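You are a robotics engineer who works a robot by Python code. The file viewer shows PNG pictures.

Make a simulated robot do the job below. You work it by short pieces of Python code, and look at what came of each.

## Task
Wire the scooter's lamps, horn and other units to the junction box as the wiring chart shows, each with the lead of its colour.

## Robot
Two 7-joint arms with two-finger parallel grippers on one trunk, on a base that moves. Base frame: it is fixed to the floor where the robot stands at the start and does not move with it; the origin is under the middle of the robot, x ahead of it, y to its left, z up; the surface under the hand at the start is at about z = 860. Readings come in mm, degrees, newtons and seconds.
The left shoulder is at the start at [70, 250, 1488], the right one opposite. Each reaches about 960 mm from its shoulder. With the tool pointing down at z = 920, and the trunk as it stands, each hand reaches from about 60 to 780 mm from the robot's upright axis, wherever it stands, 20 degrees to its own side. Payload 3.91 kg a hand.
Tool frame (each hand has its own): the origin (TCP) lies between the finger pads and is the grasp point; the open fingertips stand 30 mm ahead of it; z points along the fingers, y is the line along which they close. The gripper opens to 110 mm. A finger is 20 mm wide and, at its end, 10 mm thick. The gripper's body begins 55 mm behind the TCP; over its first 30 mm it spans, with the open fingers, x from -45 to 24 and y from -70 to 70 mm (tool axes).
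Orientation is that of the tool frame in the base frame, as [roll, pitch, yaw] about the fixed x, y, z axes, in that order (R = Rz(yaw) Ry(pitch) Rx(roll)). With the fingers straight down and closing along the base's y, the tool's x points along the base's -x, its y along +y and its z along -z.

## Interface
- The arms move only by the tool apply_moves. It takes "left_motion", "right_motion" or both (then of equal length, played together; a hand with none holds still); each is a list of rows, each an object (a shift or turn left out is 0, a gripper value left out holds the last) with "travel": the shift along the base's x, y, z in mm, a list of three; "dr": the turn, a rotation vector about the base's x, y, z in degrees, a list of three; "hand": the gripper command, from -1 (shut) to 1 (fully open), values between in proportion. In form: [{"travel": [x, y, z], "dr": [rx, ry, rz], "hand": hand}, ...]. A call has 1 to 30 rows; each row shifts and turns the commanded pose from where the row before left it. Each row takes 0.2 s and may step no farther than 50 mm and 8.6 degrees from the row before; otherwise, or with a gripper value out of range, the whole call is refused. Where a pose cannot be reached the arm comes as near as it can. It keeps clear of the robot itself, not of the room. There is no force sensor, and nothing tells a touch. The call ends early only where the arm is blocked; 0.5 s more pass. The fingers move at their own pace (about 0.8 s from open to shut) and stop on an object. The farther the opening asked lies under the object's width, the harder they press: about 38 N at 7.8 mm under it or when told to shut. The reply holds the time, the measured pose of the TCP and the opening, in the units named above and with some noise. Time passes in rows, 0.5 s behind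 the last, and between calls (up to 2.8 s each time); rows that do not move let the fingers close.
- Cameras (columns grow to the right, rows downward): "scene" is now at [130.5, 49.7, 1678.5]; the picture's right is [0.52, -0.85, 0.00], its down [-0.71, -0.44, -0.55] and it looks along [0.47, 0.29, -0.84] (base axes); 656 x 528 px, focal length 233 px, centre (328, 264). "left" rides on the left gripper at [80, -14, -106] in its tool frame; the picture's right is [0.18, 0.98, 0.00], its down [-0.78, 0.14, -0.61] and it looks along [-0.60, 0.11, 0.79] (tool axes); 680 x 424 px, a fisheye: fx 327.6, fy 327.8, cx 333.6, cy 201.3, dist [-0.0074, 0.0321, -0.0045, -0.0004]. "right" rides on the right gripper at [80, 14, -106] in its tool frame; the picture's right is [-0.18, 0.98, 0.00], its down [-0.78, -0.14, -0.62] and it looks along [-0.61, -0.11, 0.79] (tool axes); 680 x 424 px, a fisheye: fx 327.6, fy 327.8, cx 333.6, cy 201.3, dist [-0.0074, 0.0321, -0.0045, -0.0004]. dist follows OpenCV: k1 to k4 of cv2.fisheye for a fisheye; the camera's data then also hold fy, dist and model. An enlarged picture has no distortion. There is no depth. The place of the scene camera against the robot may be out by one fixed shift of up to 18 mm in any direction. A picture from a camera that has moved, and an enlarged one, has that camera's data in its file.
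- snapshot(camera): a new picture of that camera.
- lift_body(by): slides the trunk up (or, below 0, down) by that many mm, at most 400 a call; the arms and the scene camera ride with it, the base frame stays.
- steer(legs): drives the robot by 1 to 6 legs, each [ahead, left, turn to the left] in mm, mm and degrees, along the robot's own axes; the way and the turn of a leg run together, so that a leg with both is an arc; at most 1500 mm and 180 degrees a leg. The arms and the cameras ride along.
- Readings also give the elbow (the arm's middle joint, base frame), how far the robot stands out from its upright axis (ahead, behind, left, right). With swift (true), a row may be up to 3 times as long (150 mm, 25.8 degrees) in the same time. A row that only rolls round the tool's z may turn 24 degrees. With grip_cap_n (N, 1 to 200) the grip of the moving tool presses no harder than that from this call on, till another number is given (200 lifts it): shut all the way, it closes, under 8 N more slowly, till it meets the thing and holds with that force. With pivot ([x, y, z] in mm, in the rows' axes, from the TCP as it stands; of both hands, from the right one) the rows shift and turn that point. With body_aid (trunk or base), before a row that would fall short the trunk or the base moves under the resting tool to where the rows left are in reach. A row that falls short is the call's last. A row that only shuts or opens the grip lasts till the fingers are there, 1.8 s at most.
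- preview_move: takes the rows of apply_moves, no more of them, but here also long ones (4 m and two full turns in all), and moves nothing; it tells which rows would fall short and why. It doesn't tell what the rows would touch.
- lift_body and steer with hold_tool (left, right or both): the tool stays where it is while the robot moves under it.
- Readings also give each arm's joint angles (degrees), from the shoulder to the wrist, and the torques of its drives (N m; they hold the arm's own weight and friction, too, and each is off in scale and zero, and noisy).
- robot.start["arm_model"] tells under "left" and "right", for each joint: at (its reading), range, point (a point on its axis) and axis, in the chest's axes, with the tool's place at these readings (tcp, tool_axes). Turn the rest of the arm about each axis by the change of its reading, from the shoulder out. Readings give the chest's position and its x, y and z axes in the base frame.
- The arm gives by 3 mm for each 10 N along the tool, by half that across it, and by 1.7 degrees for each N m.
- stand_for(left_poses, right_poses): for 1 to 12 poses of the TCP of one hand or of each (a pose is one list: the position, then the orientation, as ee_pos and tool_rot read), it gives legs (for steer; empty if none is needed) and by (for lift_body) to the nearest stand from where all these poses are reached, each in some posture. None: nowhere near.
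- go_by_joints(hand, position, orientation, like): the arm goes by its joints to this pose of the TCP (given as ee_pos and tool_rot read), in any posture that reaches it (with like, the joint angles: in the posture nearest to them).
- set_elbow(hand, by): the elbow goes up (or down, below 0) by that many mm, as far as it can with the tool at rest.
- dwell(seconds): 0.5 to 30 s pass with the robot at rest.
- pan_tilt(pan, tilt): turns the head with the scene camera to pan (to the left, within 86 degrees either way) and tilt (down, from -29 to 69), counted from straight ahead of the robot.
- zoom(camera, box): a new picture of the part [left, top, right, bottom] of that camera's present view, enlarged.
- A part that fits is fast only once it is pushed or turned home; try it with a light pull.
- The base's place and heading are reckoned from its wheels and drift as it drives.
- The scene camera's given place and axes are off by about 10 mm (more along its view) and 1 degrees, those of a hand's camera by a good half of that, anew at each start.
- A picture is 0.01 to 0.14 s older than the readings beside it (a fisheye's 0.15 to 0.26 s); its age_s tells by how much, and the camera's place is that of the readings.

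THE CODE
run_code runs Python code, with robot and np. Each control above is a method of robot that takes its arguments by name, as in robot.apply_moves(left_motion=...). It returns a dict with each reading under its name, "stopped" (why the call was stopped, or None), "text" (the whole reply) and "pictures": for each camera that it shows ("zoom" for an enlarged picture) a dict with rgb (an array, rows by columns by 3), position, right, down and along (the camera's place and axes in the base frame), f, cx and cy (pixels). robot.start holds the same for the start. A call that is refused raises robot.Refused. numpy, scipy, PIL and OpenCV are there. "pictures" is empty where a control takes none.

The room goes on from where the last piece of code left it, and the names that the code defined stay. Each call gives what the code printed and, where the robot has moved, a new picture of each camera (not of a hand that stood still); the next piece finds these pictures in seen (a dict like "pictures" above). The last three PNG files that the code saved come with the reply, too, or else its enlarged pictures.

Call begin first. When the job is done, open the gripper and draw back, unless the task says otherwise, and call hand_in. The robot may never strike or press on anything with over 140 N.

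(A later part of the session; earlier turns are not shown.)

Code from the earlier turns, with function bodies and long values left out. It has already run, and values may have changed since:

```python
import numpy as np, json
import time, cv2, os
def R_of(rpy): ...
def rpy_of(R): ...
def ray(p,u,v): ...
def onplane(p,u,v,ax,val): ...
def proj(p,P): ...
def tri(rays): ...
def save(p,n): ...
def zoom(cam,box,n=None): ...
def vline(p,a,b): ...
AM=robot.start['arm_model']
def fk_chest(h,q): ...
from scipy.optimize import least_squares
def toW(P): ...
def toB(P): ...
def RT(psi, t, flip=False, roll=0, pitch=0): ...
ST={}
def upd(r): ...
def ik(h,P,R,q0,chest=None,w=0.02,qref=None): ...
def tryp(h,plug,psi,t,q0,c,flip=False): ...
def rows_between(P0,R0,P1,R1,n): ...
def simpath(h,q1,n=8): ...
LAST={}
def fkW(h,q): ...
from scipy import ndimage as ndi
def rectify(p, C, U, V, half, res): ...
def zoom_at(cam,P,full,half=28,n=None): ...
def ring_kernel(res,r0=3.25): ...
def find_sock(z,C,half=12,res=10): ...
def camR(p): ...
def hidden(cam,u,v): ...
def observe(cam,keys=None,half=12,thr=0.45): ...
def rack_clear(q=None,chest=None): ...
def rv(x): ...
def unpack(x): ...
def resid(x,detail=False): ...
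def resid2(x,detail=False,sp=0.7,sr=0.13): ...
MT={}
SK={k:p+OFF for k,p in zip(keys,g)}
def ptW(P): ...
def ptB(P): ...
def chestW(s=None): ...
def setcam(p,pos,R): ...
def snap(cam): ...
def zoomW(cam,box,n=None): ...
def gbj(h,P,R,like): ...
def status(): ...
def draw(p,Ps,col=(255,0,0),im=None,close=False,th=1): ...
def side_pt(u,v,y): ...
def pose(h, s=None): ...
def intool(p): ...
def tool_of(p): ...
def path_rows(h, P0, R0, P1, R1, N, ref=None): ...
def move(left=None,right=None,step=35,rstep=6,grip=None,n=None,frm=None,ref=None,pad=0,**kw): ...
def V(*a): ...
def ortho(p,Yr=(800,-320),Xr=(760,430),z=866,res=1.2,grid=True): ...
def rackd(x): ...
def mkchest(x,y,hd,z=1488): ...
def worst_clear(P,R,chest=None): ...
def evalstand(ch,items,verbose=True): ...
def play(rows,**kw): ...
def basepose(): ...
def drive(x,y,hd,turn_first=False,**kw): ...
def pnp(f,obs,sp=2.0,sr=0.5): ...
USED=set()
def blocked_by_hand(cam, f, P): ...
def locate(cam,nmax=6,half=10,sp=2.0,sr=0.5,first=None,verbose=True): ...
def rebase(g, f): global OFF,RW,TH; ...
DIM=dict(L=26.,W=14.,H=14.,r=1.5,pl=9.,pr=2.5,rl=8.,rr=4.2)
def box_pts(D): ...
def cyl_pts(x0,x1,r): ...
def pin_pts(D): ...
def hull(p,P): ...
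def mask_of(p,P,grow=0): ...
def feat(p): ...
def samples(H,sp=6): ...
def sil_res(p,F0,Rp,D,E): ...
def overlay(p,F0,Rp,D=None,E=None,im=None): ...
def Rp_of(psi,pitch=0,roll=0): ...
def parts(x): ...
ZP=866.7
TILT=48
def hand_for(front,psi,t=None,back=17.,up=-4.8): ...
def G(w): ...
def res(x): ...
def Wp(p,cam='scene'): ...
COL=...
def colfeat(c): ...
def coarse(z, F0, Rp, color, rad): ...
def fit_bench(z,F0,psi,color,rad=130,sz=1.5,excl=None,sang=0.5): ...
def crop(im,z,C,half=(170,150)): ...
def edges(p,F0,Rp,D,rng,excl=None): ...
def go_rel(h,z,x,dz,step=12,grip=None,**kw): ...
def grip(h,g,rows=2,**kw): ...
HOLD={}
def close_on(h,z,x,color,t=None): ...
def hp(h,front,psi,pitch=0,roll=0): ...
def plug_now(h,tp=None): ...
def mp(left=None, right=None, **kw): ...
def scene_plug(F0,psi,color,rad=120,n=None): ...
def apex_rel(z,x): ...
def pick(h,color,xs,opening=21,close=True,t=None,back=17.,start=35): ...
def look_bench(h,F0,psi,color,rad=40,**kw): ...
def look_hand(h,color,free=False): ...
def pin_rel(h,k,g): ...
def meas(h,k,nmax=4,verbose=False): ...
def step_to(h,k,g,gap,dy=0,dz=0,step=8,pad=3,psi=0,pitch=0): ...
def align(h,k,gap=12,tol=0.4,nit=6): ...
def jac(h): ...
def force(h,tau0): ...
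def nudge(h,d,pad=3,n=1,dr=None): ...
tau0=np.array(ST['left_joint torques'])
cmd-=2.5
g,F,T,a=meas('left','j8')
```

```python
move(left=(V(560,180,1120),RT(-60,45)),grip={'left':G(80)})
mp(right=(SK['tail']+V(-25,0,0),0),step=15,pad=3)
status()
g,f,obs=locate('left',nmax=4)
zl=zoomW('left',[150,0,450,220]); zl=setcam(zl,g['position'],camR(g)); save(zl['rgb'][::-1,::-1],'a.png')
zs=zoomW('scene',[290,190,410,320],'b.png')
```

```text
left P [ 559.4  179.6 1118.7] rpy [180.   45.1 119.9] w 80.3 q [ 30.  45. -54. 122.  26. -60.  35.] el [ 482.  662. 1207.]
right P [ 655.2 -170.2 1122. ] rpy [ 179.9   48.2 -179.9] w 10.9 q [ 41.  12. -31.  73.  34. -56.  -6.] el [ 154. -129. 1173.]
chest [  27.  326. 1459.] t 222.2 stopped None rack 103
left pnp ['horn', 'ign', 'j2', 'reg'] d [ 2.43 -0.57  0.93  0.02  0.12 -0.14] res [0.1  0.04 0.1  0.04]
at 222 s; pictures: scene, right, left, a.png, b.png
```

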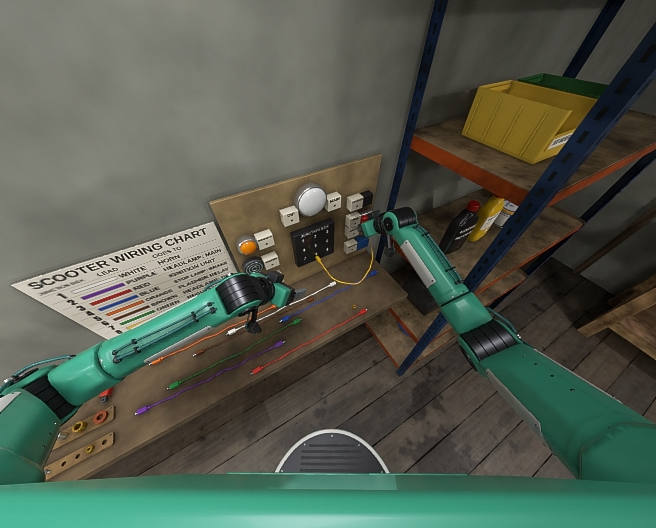

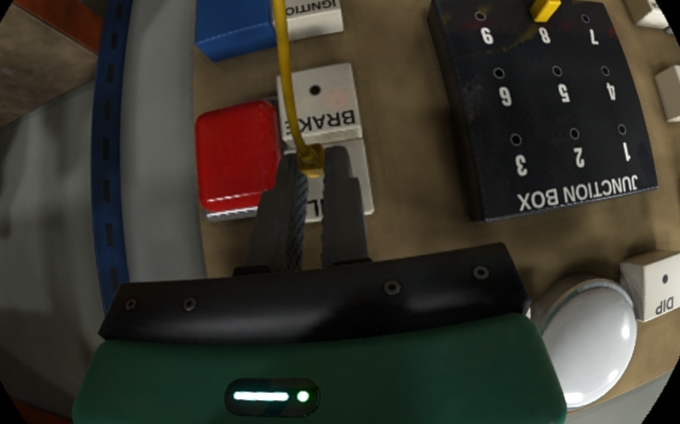

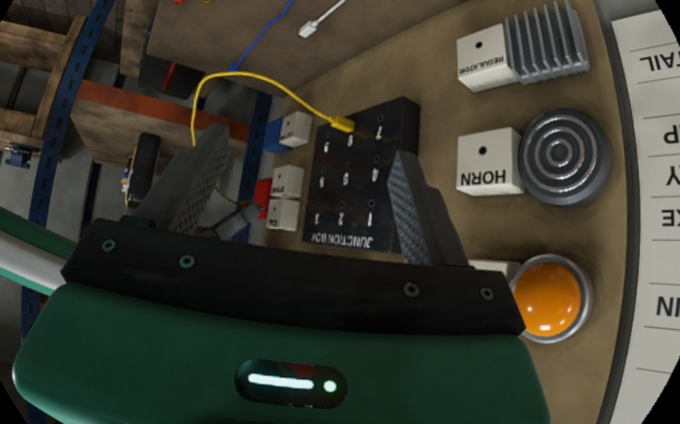

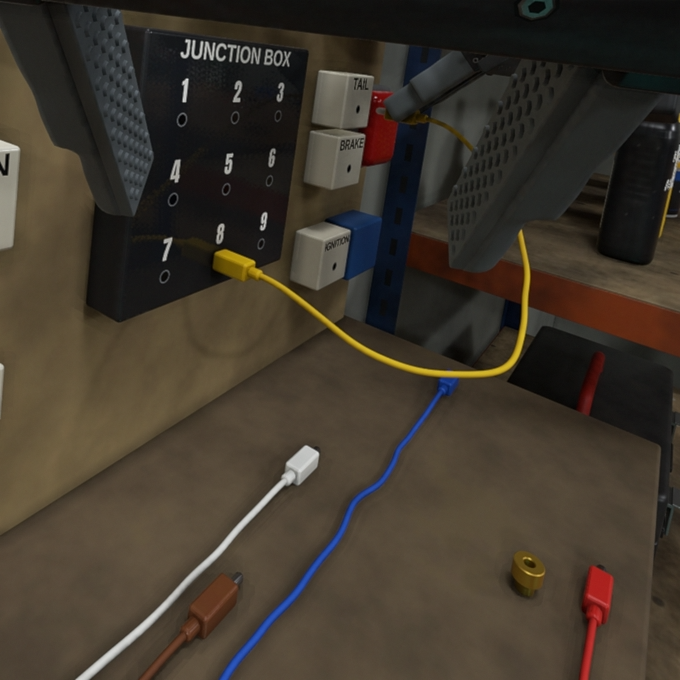

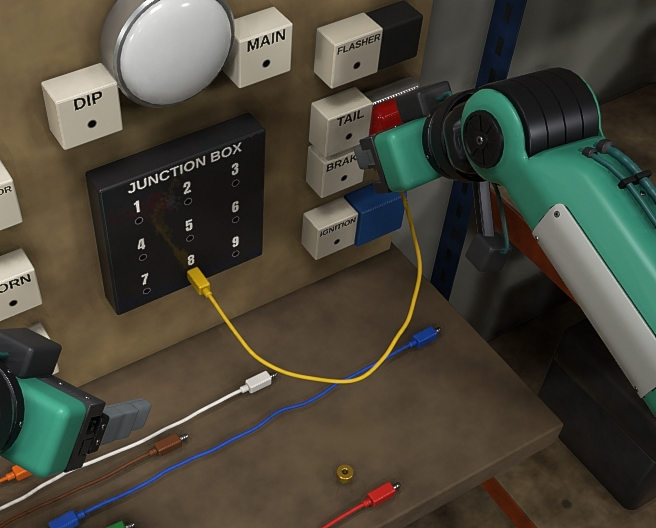

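```python
cs=[(212,297),(232,327),(255,357),(285,374),(320,380),(350,381),(372,372),(395,347),(412,315),(419,280),(417,245),(407,200)]
cl=np.array([(262,275),(290,293),(320,317),(355,346),(395,365),(440,374),(480,376),(508,368),(521,348),(527,300),(526,260),(520,232),(505,195),(475,150),(455,132),(432,120)],float)
cl=np.vstack([np.linspace(cl[i],cl[i+1],20) for i in range(len(cl)-1)]); rl=[ray(zl,680-u,680-v) for u,v in cl]
for u,v in cs:
    r0=ray(zs,u,v); res_=[tri([r0,r_]) for r_ in rl]; e=np.array([x[1][0] for x in res_])
    c=[i for i in range(1,len(e)-1) if e[i]<=e[i-1] and e[i]<e[i+1] and e[i]<3]
    print([np.round(res_[i][0]).tolist() for i in c])
save(look_hand('right','yellow'),'a.png')
```

```text
[[678.0, 1.0, 1003.0]]
[[644.0, -2.0, 994.0], [562.0, 45.0, 1112.0]]
[[613.0, -8.0, 981.0], [543.0, 35.0, 1089.0], [544.0, 36.0, 1092.0]]
[[586.0, -24.0, 974.0], [536.0, 11.0, 1058.0], [536.0, 12.0, 1062.0]]
[[568.0, -50.0, 968.0], [538.0, -27.0, 1021.0], [536.0, -23.0, 1032.0]]
[[554.0, -74.0, 968.0], [544.0, -65.0, 986.0], [542.0, -62.0, 991.0]]
[[561.0, -105.0, 951.0], [546.0, -91.0, 979.0], [546.0, -91.0, 980.0]]
[[599.0, -166.0, 907.0], [552.0, -118.0, 992.0], [550.0, -114.0, 1001.0]]
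[[652.0, -234.0, 862.0], [560.0, -139.0, 1017.0], [559.0, -137.0, 1020.0]]
[[713.0, -296.0, 825.0], [574.0, -153.0, 1042.0]]
[[773.0, -341.0, 807.0], [594.0, -162.0, 1065.0]]
[[847.0, -381.0, 804.0], [625.0, -170.0, 1089.0]]
right yellow in hand: front rel apex [20.26 -0.86  4.73] yaw,pitch,roll [ 0.09 -0.08 -0.08] tip [29.26 -0.85  4.75] qual 33 0.25 0.94 w 10.9
at 222 s; pictures: a.png
```

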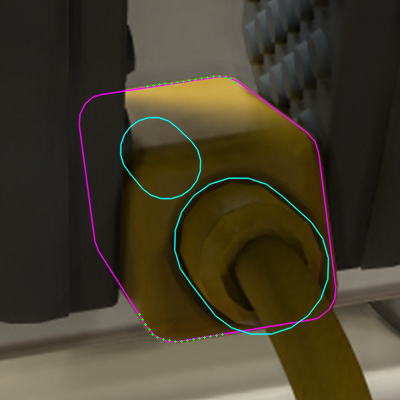

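```python
def look_hand(h,color=None,free=False):
    H=HOLD[h]; color=color or H['color']; f=snap(h); F0,Rp=H['F'],H['R']
    z=intool(zoom_at(h,F0+Rp@V(-13,0,0),intool(f),half=44)); Rn=RT(0,H['t']).T
    if 'F0' not in H: H['F0']=F0.copy()
    x=np.r_[F0,H.get('ang',np.zeros(3))]
    if free:
        c=F0+Rp@V(-13,0,0); sh,sc=coarse(z,F0,Rp,color,90); o,d=ray(z,*(proj(z,c)[0]+sh)); x[:3]+=o+d*np.linalg.norm(c-o)-c
    sf=0.25 if h=='right' else 0.6
    for rng in(10,7,5,4,3):
        E=edges(z,x[:3],Rn@Rp_of(*x[3:]),DIM,rng)
        def res(x): return np.r_[sil_res(z,x[:3],Rn@Rp_of(*x[3:]),DIM,E)*0.5,Rn.T@(x[:3]-H['F0'])/V(sf,1.0,2),x[3]/0.5,x[4]/3,x[5]/0.7]
        n=len(E[0])
        def loss(zz):
            c=max(rng/8,0.5)**2; r=np.vstack([zz,np.ones_like(zz),np.zeros_like(zz)]); t=1+zz[:n]/c
            r[0,:n]=c*np.log(t); r[1,:n]=1/t; r[2,:n]=-1/(c*t*t); return r
        s=least_squares(res,x,loss=loss,x_scale='jac'); x=s.x
    rr=np.abs(s.fun[:-6])*2; Rp=Rn@Rp_of(*x[3:])
    H.update(F=x[:3],R=Rp,ang=x[3:],color=color,q=(len(rr),float((rr<1.2).mean())))
    print(h,color,'in hand: front',Rn.T@(x[:3]-V(10,0,30)),'y/p/r',np.round(x[3:],1),'q',len(rr),round(float(np.median(rr)),2),round(float((rr<1.2).mean()),2),'w',ST[h+'_gripper_width'])
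    return crop(overlay(z,x[:3],Rp,E=E),z,x[:3]+Rp@V(-13,0,0),(200,200))
def close_on(h,z,x,color,t=None):
    tP,tR=tool_of(z); t=t or TILT; Rn=RT(0,t).T
    F=tR.T@(x[:3]-tP); F[1]=dict(left=0.06,right=-0.45)[h]; F=F+Rn@V(-0.6,0,0.8)
    HOLD[h]=dict(F=F,R=Rn,t=t)
    grip(h,-1,rows=3)
    return look_hand(h,color)
Rn=RT(0,48).T; HOLD['right'].update(F=V(10,0,30)+Rn@V(16.7,-0.45,5.45),F0=V(10,0,30)+Rn@V(16.7,-0.45,5.45))
def step_to(h,k,g,gap,dy=0,dz=0,step=8,pad=3,roll=0,gain=1.0):
    P,R=hp(h,SK[k]+V(-gap,dy,dz),0,0,roll); P0,R0=tool_of(g)
    return move(**{h:(P,R)},frm={h:(P0,R0)},step=step,pad=pad,ref=V(0,0,25))
def align(h,k,gap=12,tol=0.6,nit=6,roll=0):
    for i in range(nit):
        g,F,T,a=meas(h,k)
        if abs(F[0]+gap)<1.5 and np.hypot(*T[1:])<tol and np.abs(a[1:]).max()<0.8: break
        if i<nit-1: step_to(h,k,g,gap,roll=roll)
    return g,F,T,a
def push_home(h,k):
    g,F,T,a,n=LAST['m']; tau0=np.array(ST[h+'_joint torques']); cmd=F[0]; c=-T[1:]*0.6
    d=-5.5-F[0]; nudge(h,[d,c[0],c[1]],n=2); cmd+=d
    g,F,T,a=meas(h,k); fo=force(h,tau0); print('   cmd %.1f'%cmd,'force',fo)
    if F[0]<-8.2:
        nudge(h,[2,0,0]); cmd+=2; g,F,T,a=meas(h,k); fo=force(h,tau0); print('   cmd %.1f'%cmd,'force',fo)
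    if F[0]<-8.2 or np.hypot(*T[1:])>1.3:
        nudge(h,[-12-cmd,0,0],n=2); raise RuntimeError('pin did not enter; backed off')
    prev=F[0]; home=False
    for d in(5,4,3,2.5,2.5,2.5):
        nudge(h,[d,0,0],n=2); cmd+=d
        g,F,T,a=meas(h,k); fo=force(h,tau0); print('   cmd %.1f'%cmd,'force',fo)
        if F[0]>-1.3 and F[0]-prev<0.3: home=True; break
        prev=F[0]
        if fo[0]>30: break
    seat=F[0]
    nudge(h,[seat-2.2-cmd,0,0],n=3); cmd=seat-2.2
    g,F,T,a=meas(h,k); fo=force(h,tau0); print('   pull test: moved %.2f'%(F[0]-seat),'force',fo)
    nudge(h,[2.4,0,0],pad=1)
    if not home or F[0]-seat<-0.8: raise RuntimeError('not home')
    USED.add(k); return True
def release(h,opening=20,back=45):
    grip(h,G(opening),rows=2); P,R=pose(h)
    move(**{h:(P-R[:,2]*back,R)},step=12,pad=1)
im=look_hand('right'); 
align('right','tail'); push_home('right','tail'); save(np.hstack([im,look_hand('right')]),'a.png')
```

```text
right yellow in hand: front [16.75 -0.53  5.38] y/p/r [-0.2  0.7  0.1] q 39 0.32 0.85 w 10.9
right tail front [-26.04  -0.58   2.05] tip yz [-0.6   1.98] rpy [ 0.1  0.5 -0.1] ['brake', 'j1', 'j9', 'j3'] read-cam [-1.5  1.6 -1.2]
right tail front [-12.89  -1.18  -0.8 ] tip yz [-1.2  -0.86] rpy [ 0.1  0.4 -0.2] ['brake', 'j1', 'j6', 'j3'] read-cam [-1.1  1.1  0.1]
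right tail front [-12.19  -0.87   0.13] tip yz [-0.89  0.17] rpy [ 0.3 -0.3 -0.1] ['brake', 'j1', 'j6', 'j3'] read-cam [-0.   0.9  0.2]
right tail front [-12.53   0.07  -0.28] tip yz [ 0.05 -0.29] rpy [-0.2  0.1 -0.1] ['brake', 'j1', 'j6', 'j3'] read-cam [-0.5  0.8  0.8]
right tail front [-6.52 -0.12 -0.02] tip yz [-0.16 -0.06] rpy [-0.2  0.2 -0.3] ['brake', 'j1', 'j6', 'j3'] read-cam [-0.6  1.7  0.3]
   cmd -5.5 force [1.28 1.5  2.19]
right tail front [-4.05 -0.17 -0.07] tip yz [-0.2  -0.13] rpy [-0.2  0.4 -0.2] ['brake', 'j1', 'j6', 'j3'] read-cam [-0.7  0.4  0.7]
   cmd -0.5 force [10.62 -0.11 -1.05]
right tail front [ 0.45 -0.17 -0.07] tip yz [-0.19 -0.13] rpy [-0.2  0.4 -0.1] ['brake', 'j1', 'j6', 'j3'] read-cam [-0.4  0.2  0.8]
   cmd 3.5 force [9.75 0.1  0.01]
right tail front [ 0.4  -0.18 -0.03] tip yz [-0.2  -0.13] rpy [-0.2  0.6 -0.1] ['brake', 'j1', 'j6', 'j3'] read-cam [-0.9  0.7  0.7]
   cmd 6.5 force [16.68 -1.41 -0.44]
right tail front [ 0.4  -0.16 -0.1 ] tip yz [-0.2  -0.09] rpy [-0.2 -0.  -0.2] ['brake', 'j1', 'j6', 'j3'] read-cam [-0.4  1.4 -0.6]
   pull test: moved -0.00 force [-1.21  1.98 -1.02]
right yellow in hand: front [16.72 -0.42  5.38] y/p/r [-0.2  0.8  0. ] q 38 0.3 0.87 w 10.9
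at 231 s; pictures: scene, right, a.png
```

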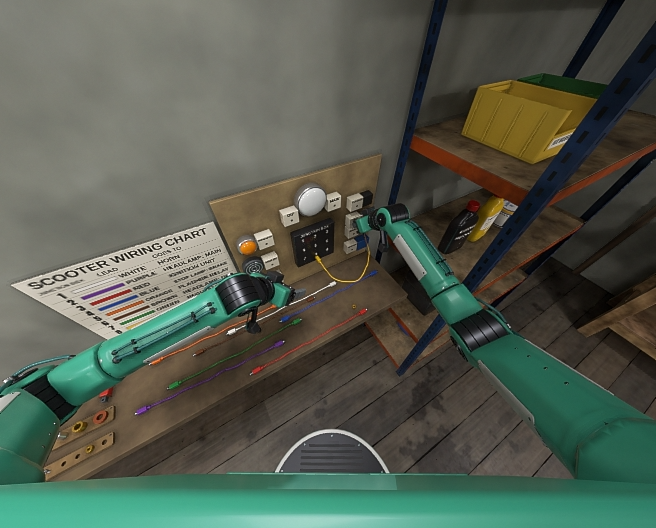

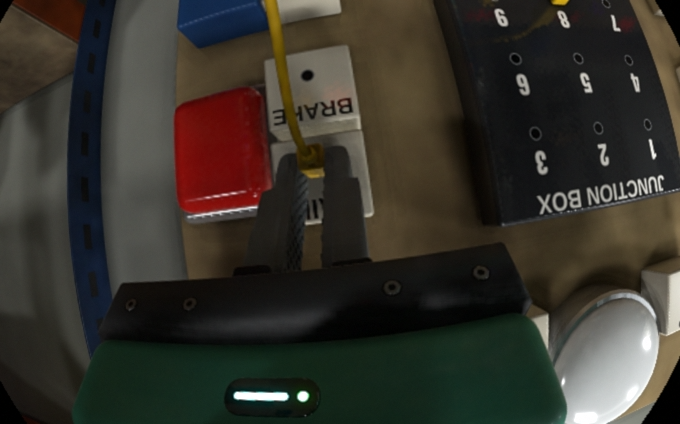

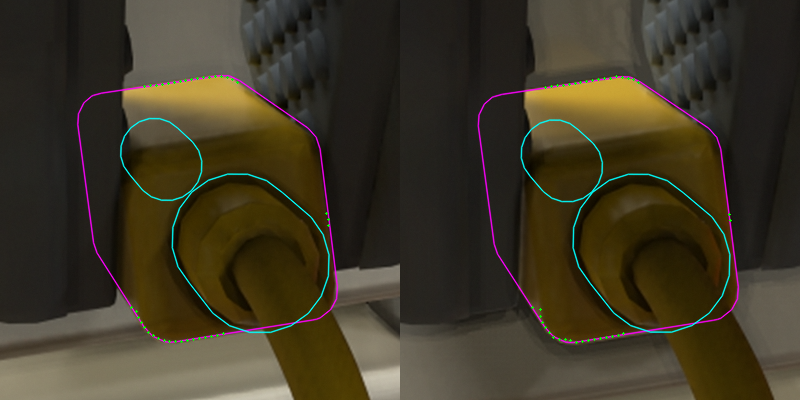

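```python
release('right')
move(right=(V(520,-100,1230),RT(-15,48)),left=(V(560,330,1150),RT(0,48)),grip={'left':G(26)}); status()
def bench_map(n='map.png',res=1.2):
    f=snap('scene'); uv=proj(f,[[460,760,860],[760,760,860],[460,-290,860],[760,-290,860]])
    z=zoomW('scene',[max(uv[:,0].min(),0),max(uv[:,1].min(),0),min(uv[:,0].max(),656),min(uv[:,1].max(),528)])
    save(ortho(z,res=res),n)
bench_map()
def ikbest(h,P,R,ch):
    out=[]
    for q0 in([20,0,-20,80,-30,-80,60],[50,10,-80,80,20,-90,120]):
        q,e,el=ik(h,P-R@MT[h]['d'],R,q0,chest=ch,w=0.005); rg=np.array(AM[h]['range']); out.append((e>0.5,-np.minimum(q-rg[:,0],rg[:,1]-q).min(),e,q))
    out.sort(key=lambda x:x[:2]); return out[0]
def evalstand(ch,items):
    for h,front,psi,*ro in items:
        P,R=hand_for(front,psi)
        if ro: Q=Rp_of(psi,0,ro[0])@Rp_of(psi).T; P=V(*front)+Q@(P-V(*front)); R=Q@R
        _,mg,e,q=ikbest(h,P,R,ch)
        print('  ',h,np.round(front),psi,ro,'err %.0f margin %.0f'%(e,-mg),'worst %.0f'%worst_clear(P,R,ch) if h=='right' else '',np.round(q))
for ch in [(26,327,-30,1380),(26,327,-15,1350),(80,230,0,1390),(80,280,-15,1390)]:
    print(ch); evalstand(mkchest(*ch),[('left',(608,203,ZP),90),('left',(595,500,ZP+40),90),('right',(600,60,ZP),-90)])
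```

```text
left P [ 557.5  329.4 1149.4] rpy [-179.8   48.   180. ] w 25.3 q [  15.   42.  -43.  136.   -6. -104.   77.] el [ 421.  687. 1167.]
right P [ 518.8 -100.  1231.3] rpy [-179.9   48.2  164.9] w 20.1 q [ 31.  16. -28. 113.  15. -85.  22.] el [  95. -118. 1134.]
chest [  26.  326. 1458.] t 236.5 stopped None rack 171
(26, 327, -30, 1380)
   left [608. 203. 867.] 90 [] err 0 margin 3  [  59.    6.  -94.   48.   60. -112.  167.]
   left [595. 500. 907.] 90 [] err 0 margin 5  [   7.   -8.   14.   98.  -60. -110.   90.]
   right [600.  60. 867.] -90 [] err 8 margin 3 worst 353 [ 52. -20. -90.  35.  18. -96. 126.]
(26, 327, -15, 1350)
   left [608. 203. 867.] 90 [] err 0 margin 3  [  56.  -20.  -73.   22.   26. -112.  148.]
   left [595. 500. 907.] 90 [] err 0 margin 3  [  15.  -12.   -1.   90.  -62. -112.   89.]
   right [600.  60. 867.] -90 [] err 0 margin 6 worst 252 [  27.  -17.  -24.   60.  -50. -102.   98.]
(80, 230, 0, 1390)
   left [608. 203. 867.] 90 [] err 0 margin 3  [  51.  -19.  -92.   38.   36. -112.  153.]
   left [595. 500. 907.] 90 [] err 0 margin 8  [  10.   -8.  -13.   89.  -54. -107.   91.]
   right [600.  60. 867.] -90 [] err 0 margin 8 worst 185 [  14.  -15.  -19.   73.  -55. -107.  104.]
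(80, 280, -15, 1390)
   left [608. 203. 867.] 90 [] err 0 margin 3  [  57.   -6. -100.   48.   58. -112.  167.]
   left [595. 500. 907.] 90 [] err 0 margin 6  [   4.   -8.   -2.   97.  -58. -109.   91.]
   right [600.  60. 867.] -90 [] err 0 margin 4 worst 225 [  19.  -19.  -28.   63.  -53. -102.  103.]
at 236 s; pictures: scene, right, left, map.png
```

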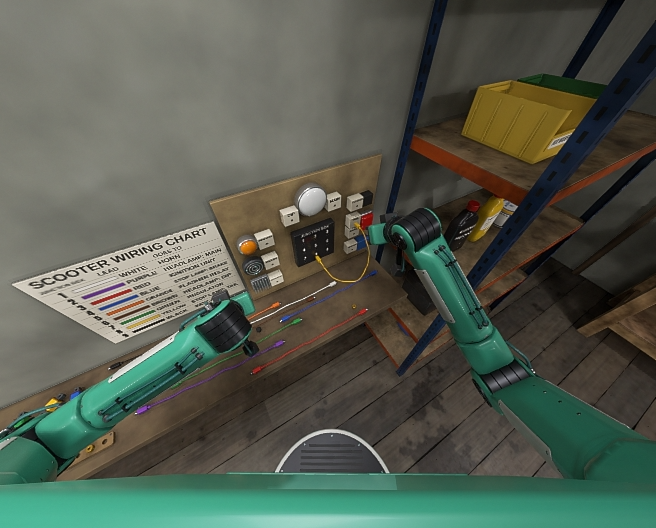

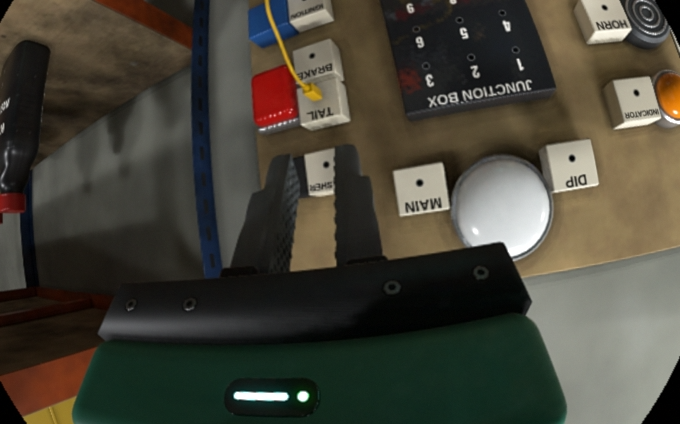

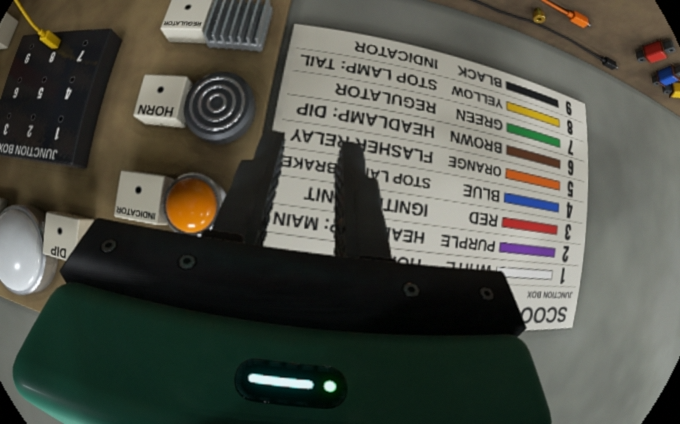

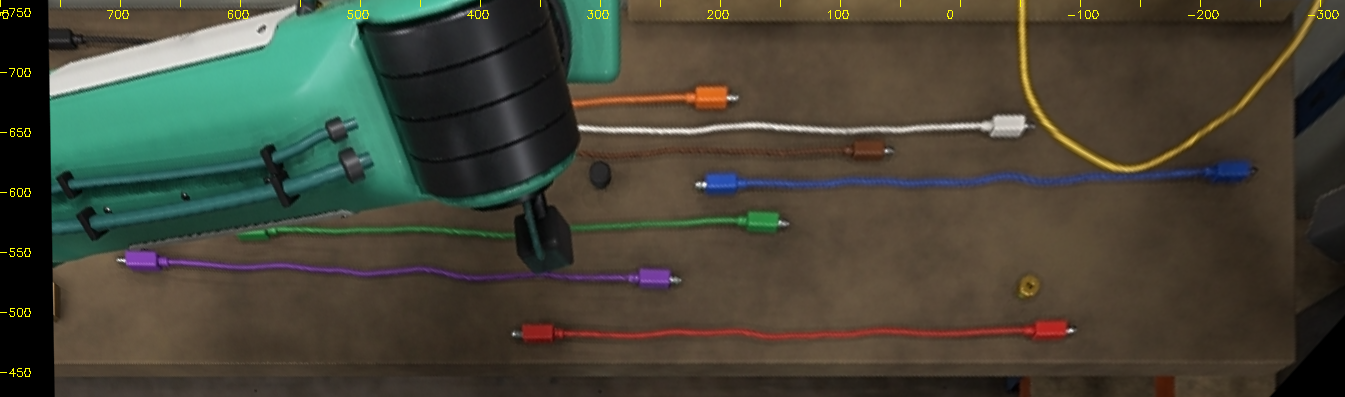

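```python
evalstand(mkchest(70,330,0,1390),[('right',(607,211,ZP),90),('right',(594,650,ZP),90),('right',(575,147,ZP),-90),('left',(568,602,ZP),90)])
move(right=(V(520,60,1180),RT(-5,48)),left=(V(560,420,1150),RT(0,48)))
drive(26,327,0,hold_tool='both'); drive(64,330,0)
move(left=(V(540,760,1200),RT(20,48)))
upd(robot.lift_body(by=-68)); status()
g,f,obs=locate('right',half=20,sp=10,sr=1.5,nmax=5); rebase(g,f)
bench_map()
```

```text
right [607. 211. 867.] 90 [] err 0 margin 44 worst 90 [ 18.  27. -30.  83.  78. -71. -76.]
   right [594. 650. 867.] 90 [] err 0 margin 12 worst 369 [ 44. -11. -78.  49.  78. -38. -50.]
   right [575. 147. 867.] -90 [] err 0 margin 8 worst 267 [  11.  -14.  -18.   78.  -56. -107.  102.]
   left [568. 602. 867.] 90 [] err 0 margin 11  [   8.   -7.  -14.   86.  -53. -104.   96.]
base (array([ 29.42, 327.04]), np.float64(0.6651960036794371)) None
base (array([ 63.07, 331.93]), np.float64(0.26519600367943674)) None
left P [ 539.9  761.7 1133.1] rpy [-179.8   47.8 -159.8] w 25.3 q [ -0.  80. -20. 134.  20. -69.  80.] el [ 144.  972. 1312.]
right P [ 557.3   64.8 1114.1] rpy [179.8  48.1 175.2] w 20.1 q [  2.  30. -15. 137.   6. -86.  35.] el [ 169. -114. 1042.]
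chest [  63.  332. 1390.] t 248.9 stopped None rack 180
right pnp ['horn', 'ign', 'j6', 'j7', 'reg'] d [-1.94 -3.78 -0.65 -0.    0.12 -0.49] res [0.   0.   0.   0.01 0.  ]
rebase: yaw -0.49 shift [-1.94 -3.78 -0.65]
at 249 s; pictures: scene, right, left, map.png
```

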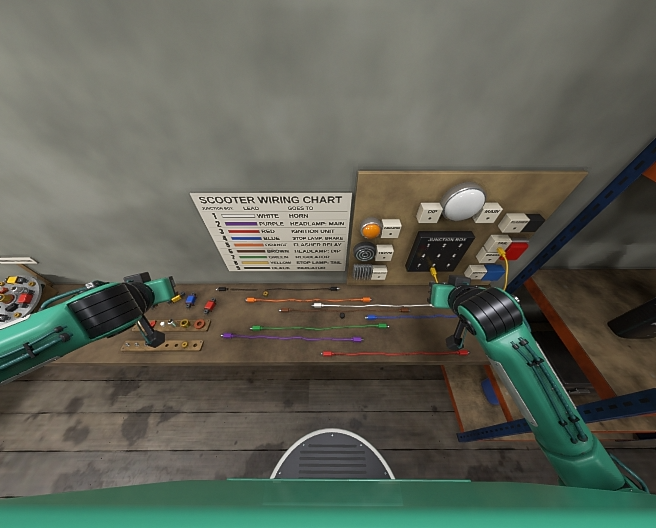

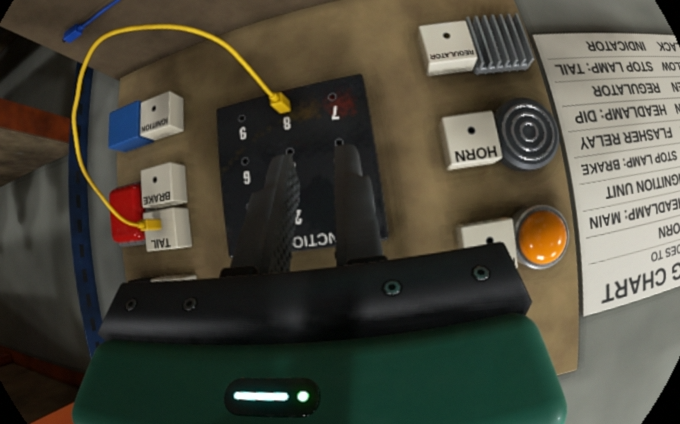

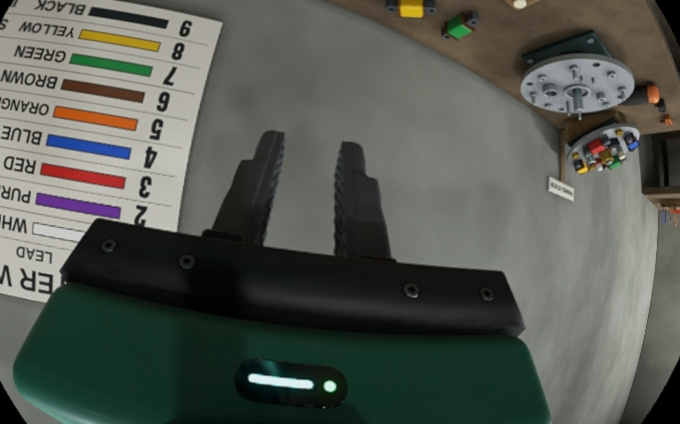

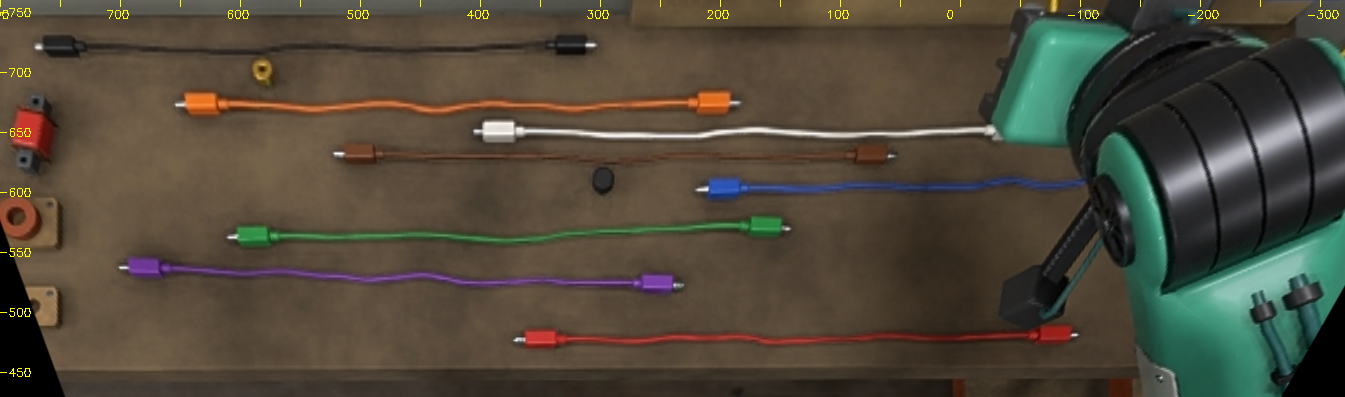

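```python
xs,im=scene_plug((605,211,ZP),90,'blue')
move(right=hand_for(V(590,280,ZP+210),60),rstep=7)
move(right=hand_for(V(xs[0],xs[1]+40,ZP+130),90),rstep=7); status()
move(right=hand_for(V(xs[0],xs[1]+40,ZP+45),90))
def go_rel(h,z,x,dz,step=12,grip=None,**kw):
    P,R=hand_for(x[:3]+V(0,0,dz),x[3],**kw)
    return move(**{h:(P,R)},frm={h:tool_of(z)},step=step,grip=grip and {h:grip},pad=3)
pick('right','blue',xs); status()
```

```text
scene blue [602.51 210.32 866.7   90.  ] score 0.24
guarded move, worst -3
left P [ 543.7  757.1 1132.8] rpy [-179.9   47.9 -160.3] w 25.3 q [ -0.  80. -20. 135.  20. -69.  80.] el [ 153.  972. 1313.]
right P [ 601.3  218.4 1019.7] rpy [-179.9   48.1  -89.4] w 20.1 q [ 28.  34. -40. 100.  83. -70. -56.] el [ 304. -137. 1100.]
chest [  66.  331. 1390.] t 258.8 stopped None rack 133
right blue plug [608.8 212.3 867.3  91.    0.9  -0.2] q [119.     0.32   0.97] apex [-18.9   5.2  30.3] dyaw -1.0
right blue plug [608.5 212.5 866.2  91.3   0.2  -0.2] q [117.     0.37   0.85] apex [-18.   -0.2   8.8] dyaw -0.2
right blue plug [608.6 190.5 866.7  91.3  -0.1  -0. ] q [63.    0.18  0.83] apex [ 6.4  0.2 -2.7] dyaw -0.2
right blue plug [608.4 188.5 866.3  91.3  -0.   -0.2] q [55.    0.4   0.76] apex [-16.4  -0.   -4.4] dyaw 0.3
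right blue in hand: front [15.8  -0.45  4.46] y/p/r [-0.  -0.1  0. ] q 11 0.34 1.0 w 10.6
left P [ 543.4  757.  1133. ] rpy [-179.9   47.9 -160.3] w 25.3 q [ -0.  80. -20. 134.  20. -69.  80.] el [ 153.  972. 1313.]
right P [609.2 157.1 889.5] rpy [-179.9   48.1  -88.3] w 10.6 q [ 23.  33. -39.  81.  88. -66. -79.] el [ 276. -128. 1083.]
chest [  65.  331. 1390.] t 267.2 stopped None rack 141
at 267 s; pictures: scene, right, pick_right.png
```

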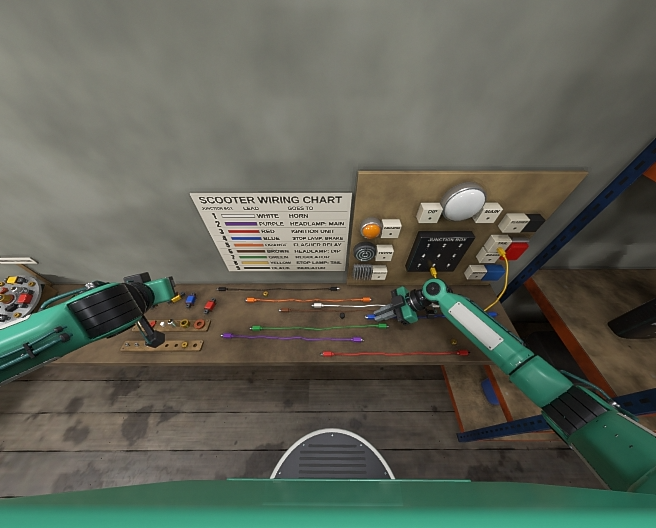

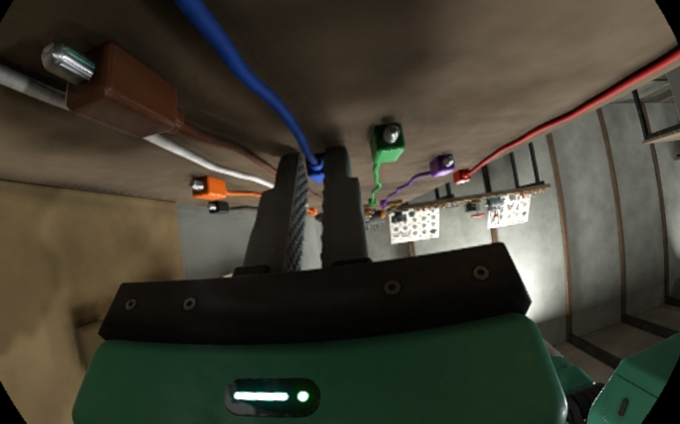

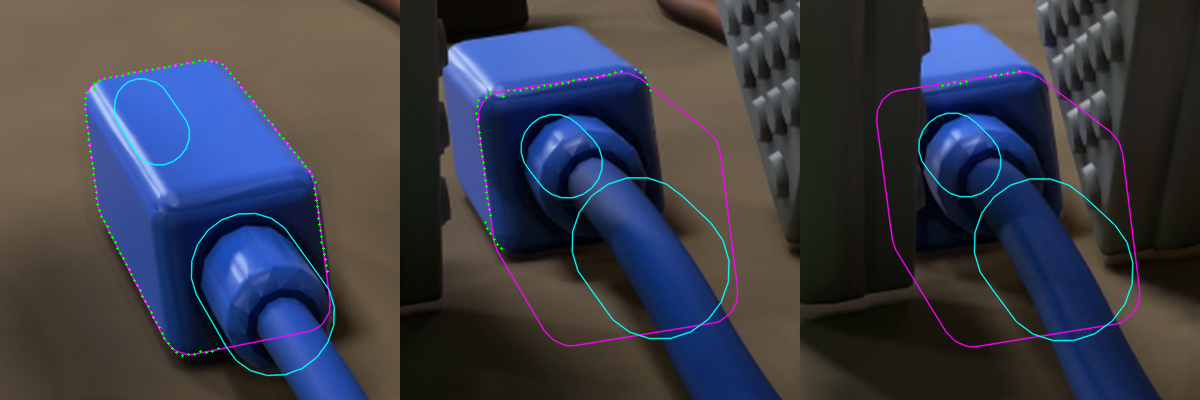

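```python
grip('right',G(21),rows=2); nudge('right',[0,20,35],n=3)
FG={}
def binsof(F):
    i=np.clip(((F-np.float32([-3,-5,1.6]))/np.float32([0.1,0.14,0.12])).astype(int),0,[79,63,23]); return (i[...,0]*64+i[...,1])*24+i[...,2]
def histof(b):
    H=np.bincount(b.ravel(),minlength=80*64*24).reshape(80,64,24).astype(np.float32); H=ndi.gaussian_filter(H,(1,1,1.3)); return (H/H.sum()).ravel()
def learn(z,F0,Rp,color):
    m=mask_of(z,box_pts(DIM)@Rp.T+F0,-4)>0; FG[color,z['cam']]=histof(binsof(feat(z)[m]))
_coarse=coarse
def coarse(z,F0,Rp,color,rad):
    B=box_pts(DIM)@Rp.T+F0; F=feat(z)
    if (color,z['cam']) in FG:
        b=binsof(F); far=(mask_of(z,B,35)|mask_of(z,cyl_pts(-26,-70,6)@Rp.T+F0,25))==0
        pf=FG[color,z['cam']][b]; pb=histof(b[far])[b]; L=(pf/(pf+pb+2e-5)).astype(np.float32)
    else:
        ref=colfeat(COL[color]); L=0
        for a in((1,0.75,0.5) if color in('blue','green','purple') else(1,0.8) if color in('red','orange','yellow') else(1,)):
            d=(F-(ref*V(a,a,1)).astype(np.float32))*np.float32([1,1,1.0 if color in('white','black') else 0.3])
            L=np.maximum(L,np.exp(-0.5*(np.linalg.norm(d,axis=2)/0.35)**2).astype(np.float32))
    m=mask_of(z,B); o=mask_of(z,B,14)-m; o=o*(1-mask_of(z,cyl_pts(-26,-50,4)@Rp.T+F0,8))
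    ys,xs=np.where(m+o); y0,y1,x0,x1=ys.min(),ys.max()+1,xs.min(),xs.max()+1
    K=(m/m.sum()-0.7*o/o.sum())[y0:y1,x0:x1].astype(np.float32)
    Lp=cv2.copyMakeBorder(L,rad,rad,rad,rad,cv2.BORDER_CONSTANT,value=0)
    s=cv2.matchTemplate(Lp[y0:y1+2*rad,x0:x1+2*rad],K,cv2.TM_CCORR); j,i=np.unravel_index(s.argmax(),s.shape)
    return V(i-rad,j-rad),float(s.max())
def fit_bench(z,F0,psi,color,rad=130,sz=1.5,excl=None,sang=0.5):
    Rp=Rp_of(psi); F0=np.array(F0,float); Fin=F0.copy(); first=rad>100
    for it in range((2 if first else 1) if rad else 0):
        c=F0+Rp@V(-13,0,0); sh,sc=coarse(z,F0,Rp,color,rad if it==0 else 30); uv=proj(z,c)[0]+sh
        if first: F0=F0+onplane(z,*uv,2,c[2])-c
        else: o,d=ray(z,*uv); F0=F0+o+d*np.linalg.norm(c-o)-c
    x=np.r_[F0,psi,0,0]; sxy=50 if first else 1.0
    for rng in(14,10,7,4,3):
        E=edges(z,x[:3],Rp_of(*x[3:]),DIM,rng,excl)
        s=least_squares(lambda x:np.r_[sil_res(z,x[:3],Rp_of(*x[3:]),DIM,E)*0.5,(x[:3]-Fin)/V(sxy,sxy,sz),(x[3]-psi)/(10 if first else 1),x[4:]/sang],x,loss='cauchy',f_scale=max(rng/8,0.5),x_scale='jac'); x=s.x
    rr=np.abs(s.fun[:-6])*2; qual=(len(rr),float(np.median(rr)),float((rr<1.2).mean()))
    if not first and np.linalg.norm(x[:3]-Fin)>6.5: qual=(0,9,0)
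    if qual[0]>70 and qual[2]>0.75 and np.linalg.norm(apex_rel(z,x)[2])>7: learn(z,x[:3],Rp_of(*x[3:]),color)
    return x,E,qual
pick('right','blue',V(608.6,212.4,ZP,91.2))
```

```text
right blue plug [610.5 214.4 866.5  89.7   0.2   0. ] q [119.     0.33   0.95] apex [-19.9   0.3  30.9] dyaw 1.2
right blue plug [609.9 210.7 867.9  90.1   0.8  -0. ] q [120.    0.4   0.9] apex [-13.3  -0.5   8.3] dyaw -0.0
right blue plug [609.8 212.4 867.3  90.3   0.5  -0.3] q [111.     0.26   0.93] apex [-18.2   0.2  -1.9] dyaw -0.3
right blue plug [610.9 212.9 866.6  90.3   0.4   0. ] q [111.     0.25   0.87] apex [-17.6   0.7  -4. ] dyaw -0.3
right blue in hand: front [17.06 -0.65  4.74] y/p/r [-0.2  0.4 -0.1] q 40 0.26 0.93 w 10.5
at 275 s; pictures: scene, right, pick_right.png
```

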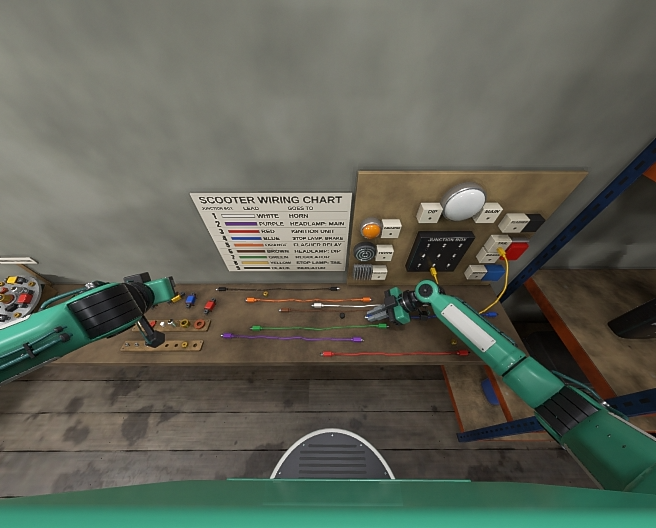

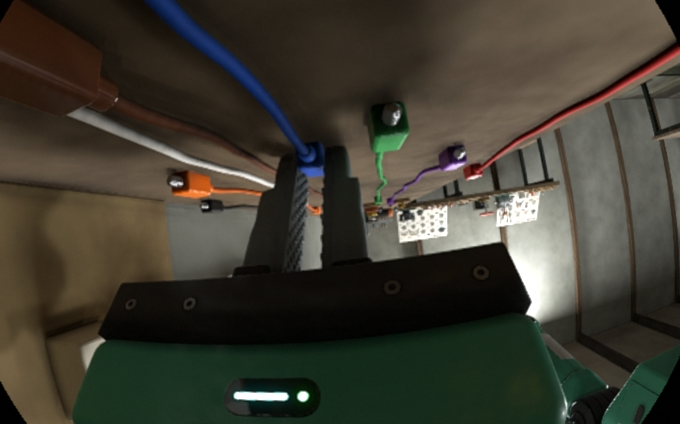

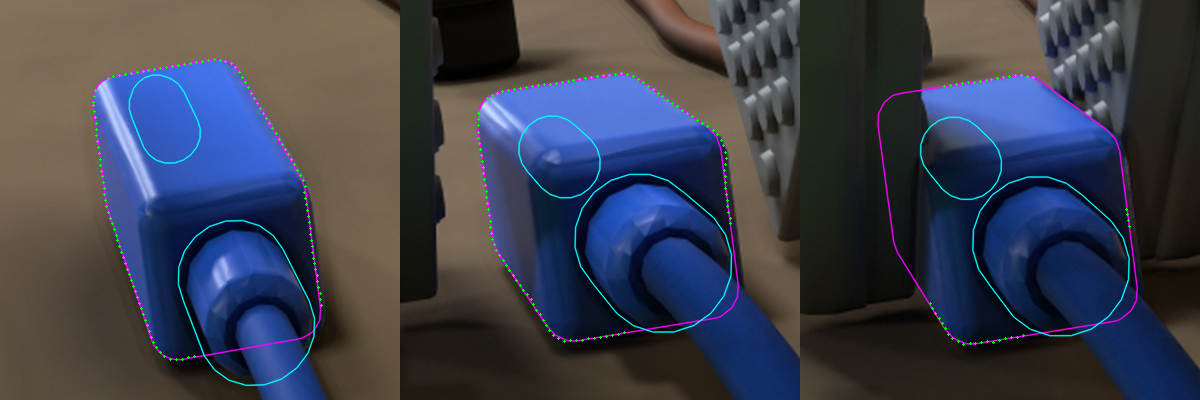

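```python
mp(right=((592,235,ZP+40),92),step=12)
mp(right=((588,400,ZP+40),90),step=20)
mp(right=((590,655,ZP+30),90),step=25)
status()
mp(right=((592,662,ZP+1.5),90),step=8,pad=2)
release('right',opening=19,back=40)
move(right=hand_for(V(560,500,ZP+200),60),rstep=7)
move(right=hand_for(V(560,100,ZP+230),-10),rstep=7)
bench_map(); status()
```

```text
left P [ 543.3  757.1 1133.2] rpy [-179.8   47.9 -160.3] w 25.3 q [  0.  80. -20. 135.  21. -69.  80.] el [ 153.  973. 1307.]
right P [590.6 621.9 919.2] rpy [179.8  48.5 -89.8] w 10.5 q [ 36. -14. -58.  56.  58. -50. -50.] el [ 366.  189. 1083.]
chest [  65.  334. 1388.] t 281.2 stopped None rack 377
left P [ 544.2  757.6 1132.6] rpy [-179.8   47.9 -160.2] w 25.3 q [ -0.  80. -20. 134.  21. -69.  80.] el [ 154.  972. 1310.]
right P [ 527.2  105.6 1118.3] rpy [-179.5   47.7  170.5] w 18.7 q [  8.  30. -30. 140.  -4. -96.  47.] el [ 197. -115. 1043.]
chest [  65.  331. 1390.] t 290.2 stopped None rack 170
at 290 s; pictures: scene, right, map.png
```

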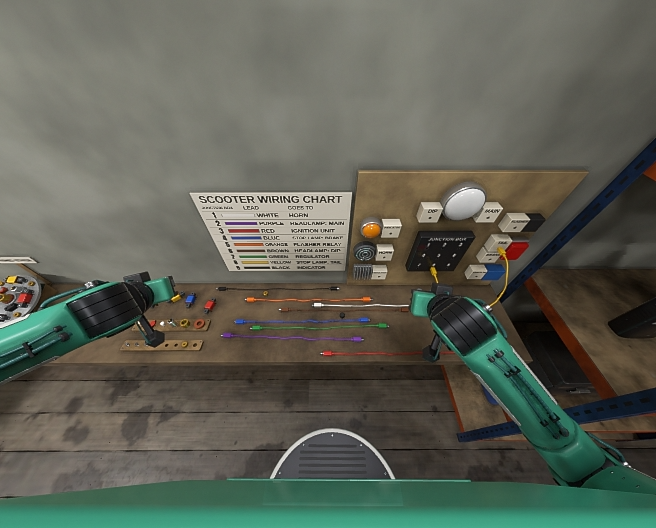

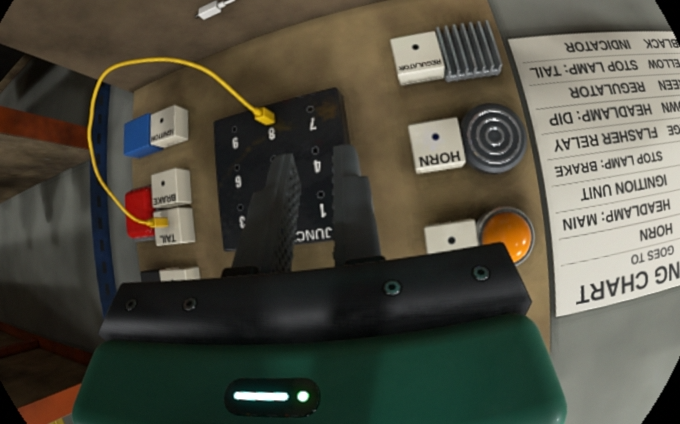

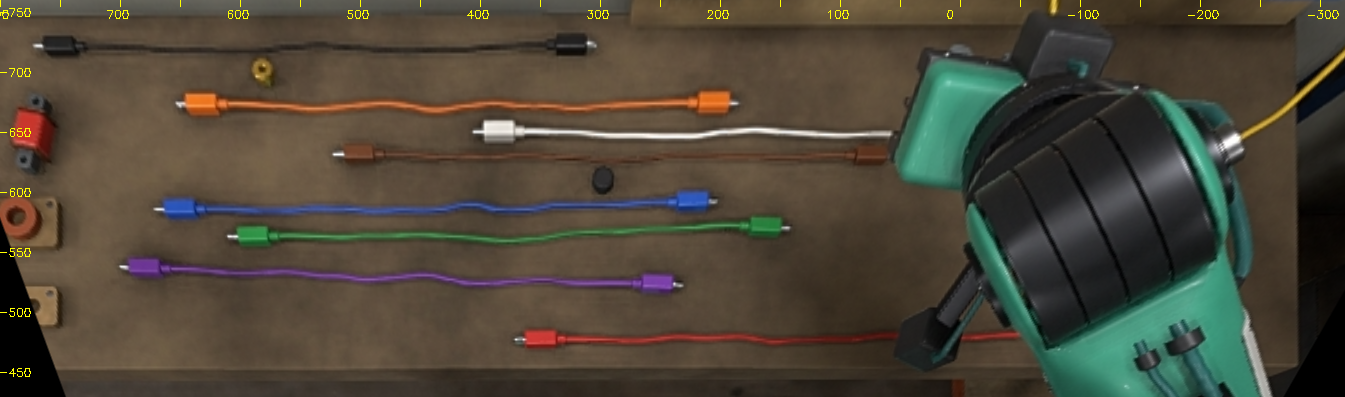

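```python
def scene_plug(F0,psi,color,rad=110,dps=(-30,-15,0,15,30)):
    f=snap('scene'); c=V(*F0)+Rp_of(psi)@V(-13,0,0); u,v=proj(f,c)[0]
    z=zoomW('scene',[u-36,v-30,u+36,v+30]); best=None
    for dp in dps:
        F1=c-Rp_of(psi+dp)@V(-13,0,0); sh,sc=coarse(z,F1,Rp_of(psi+dp),color,rad)
        if best is None or sc>best[0]: best=(sc,dp,sh)
    sc,dp,sh=best; c=onplane(z,*(proj(z,c)[0]+sh),2,c[2]); x=np.r_[c-Rp_of(psi+dp)@V(-13,0,0),psi+dp]
    for rng in(6,4,3,3):
        E=edges(z,x[:3],Rp_of(x[3]),DIM,rng); z0=x[2]
        x=least_squares(lambda x:np.r_[sil_res(z,x[:3],Rp_of(x[3]),DIM,E),(x[2]-z0)*20],x,loss='cauchy',f_scale=1).x
    x[0]+=4.5   # the scene camera reads the bench this much too near, by the hand cameras
    print('scene',color,np.round(x,1),'score %.2f'%sc)
    return x,crop(overlay(z,x[:3]-V(4.5,0,0),Rp_of(x[3])),z,x[:3],(110,110))[::-1,::-1]
xl,im=scene_plug((563,602,ZP),90,'green'); xr,im=scene_plug((572,149,ZP),-90,'green')
move(right=hand_for(V(xr[0],xr[1],ZP+140),xr[3]),rstep=7); status()
pick('right','green',xr,opening=19)
```

```text
scene green [567.6 600.8 866.7  90. ] score 0.84
scene green [575.4 150.3 866.7 -90. ] score 0.83
left P [ 544.4  757.8 1132.3] rpy [-179.8   47.9 -160.2] w 25.3 q [ -0.  80. -20. 135.  20. -69.  80.] el [ 153.  973. 1314.]
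right P [ 574.7  183.1 1030.3] rpy [179.8  48.4  90.1] w 18.7 q [  77.   16. -110.   94.   68. -116.  172.] el [ 508.  -18. 1299.]
chest [  66.  333. 1392.] t 294.9 stopped None rack 255
right green plug [574.9 152.7 866.4 -92.4   0.    0.4] q [124.     0.28   0.92] apex [-14.9   1.3  29.2] dyaw 2.7
right green plug [575.6 152.8 866.2 -92.5   0.    1.2] q [119.     0.27   0.9 ] apex [-16.9  -1.    8.7] dyaw -0.0
right green plug [574.5 152.7 865.9 -92.5  -0.    1.2] q [113.     0.46   0.73] apex [-18.5   0.4  -2. ] dyaw -0.1
right green plug [574.1 152.7 867.1 -92.4  -0.7   0.6] q [115.    0.3   0.9] apex [-15.5   0.3  -5. ] dyaw -0.2
right green plug [574.  151.9 866.7 -92.5  -0.1   1.1] q [110.     0.53   0.89] apex [-17.5   0.5  -4.8] dyaw -0.0
right green in hand: front [16.92 -0.71  5.31] y/p/r [ 0.1 -1.2 -0.1] q 42 0.21 0.76 w 10.9
at 302 s; pictures: scene, right, pick_right.png
```

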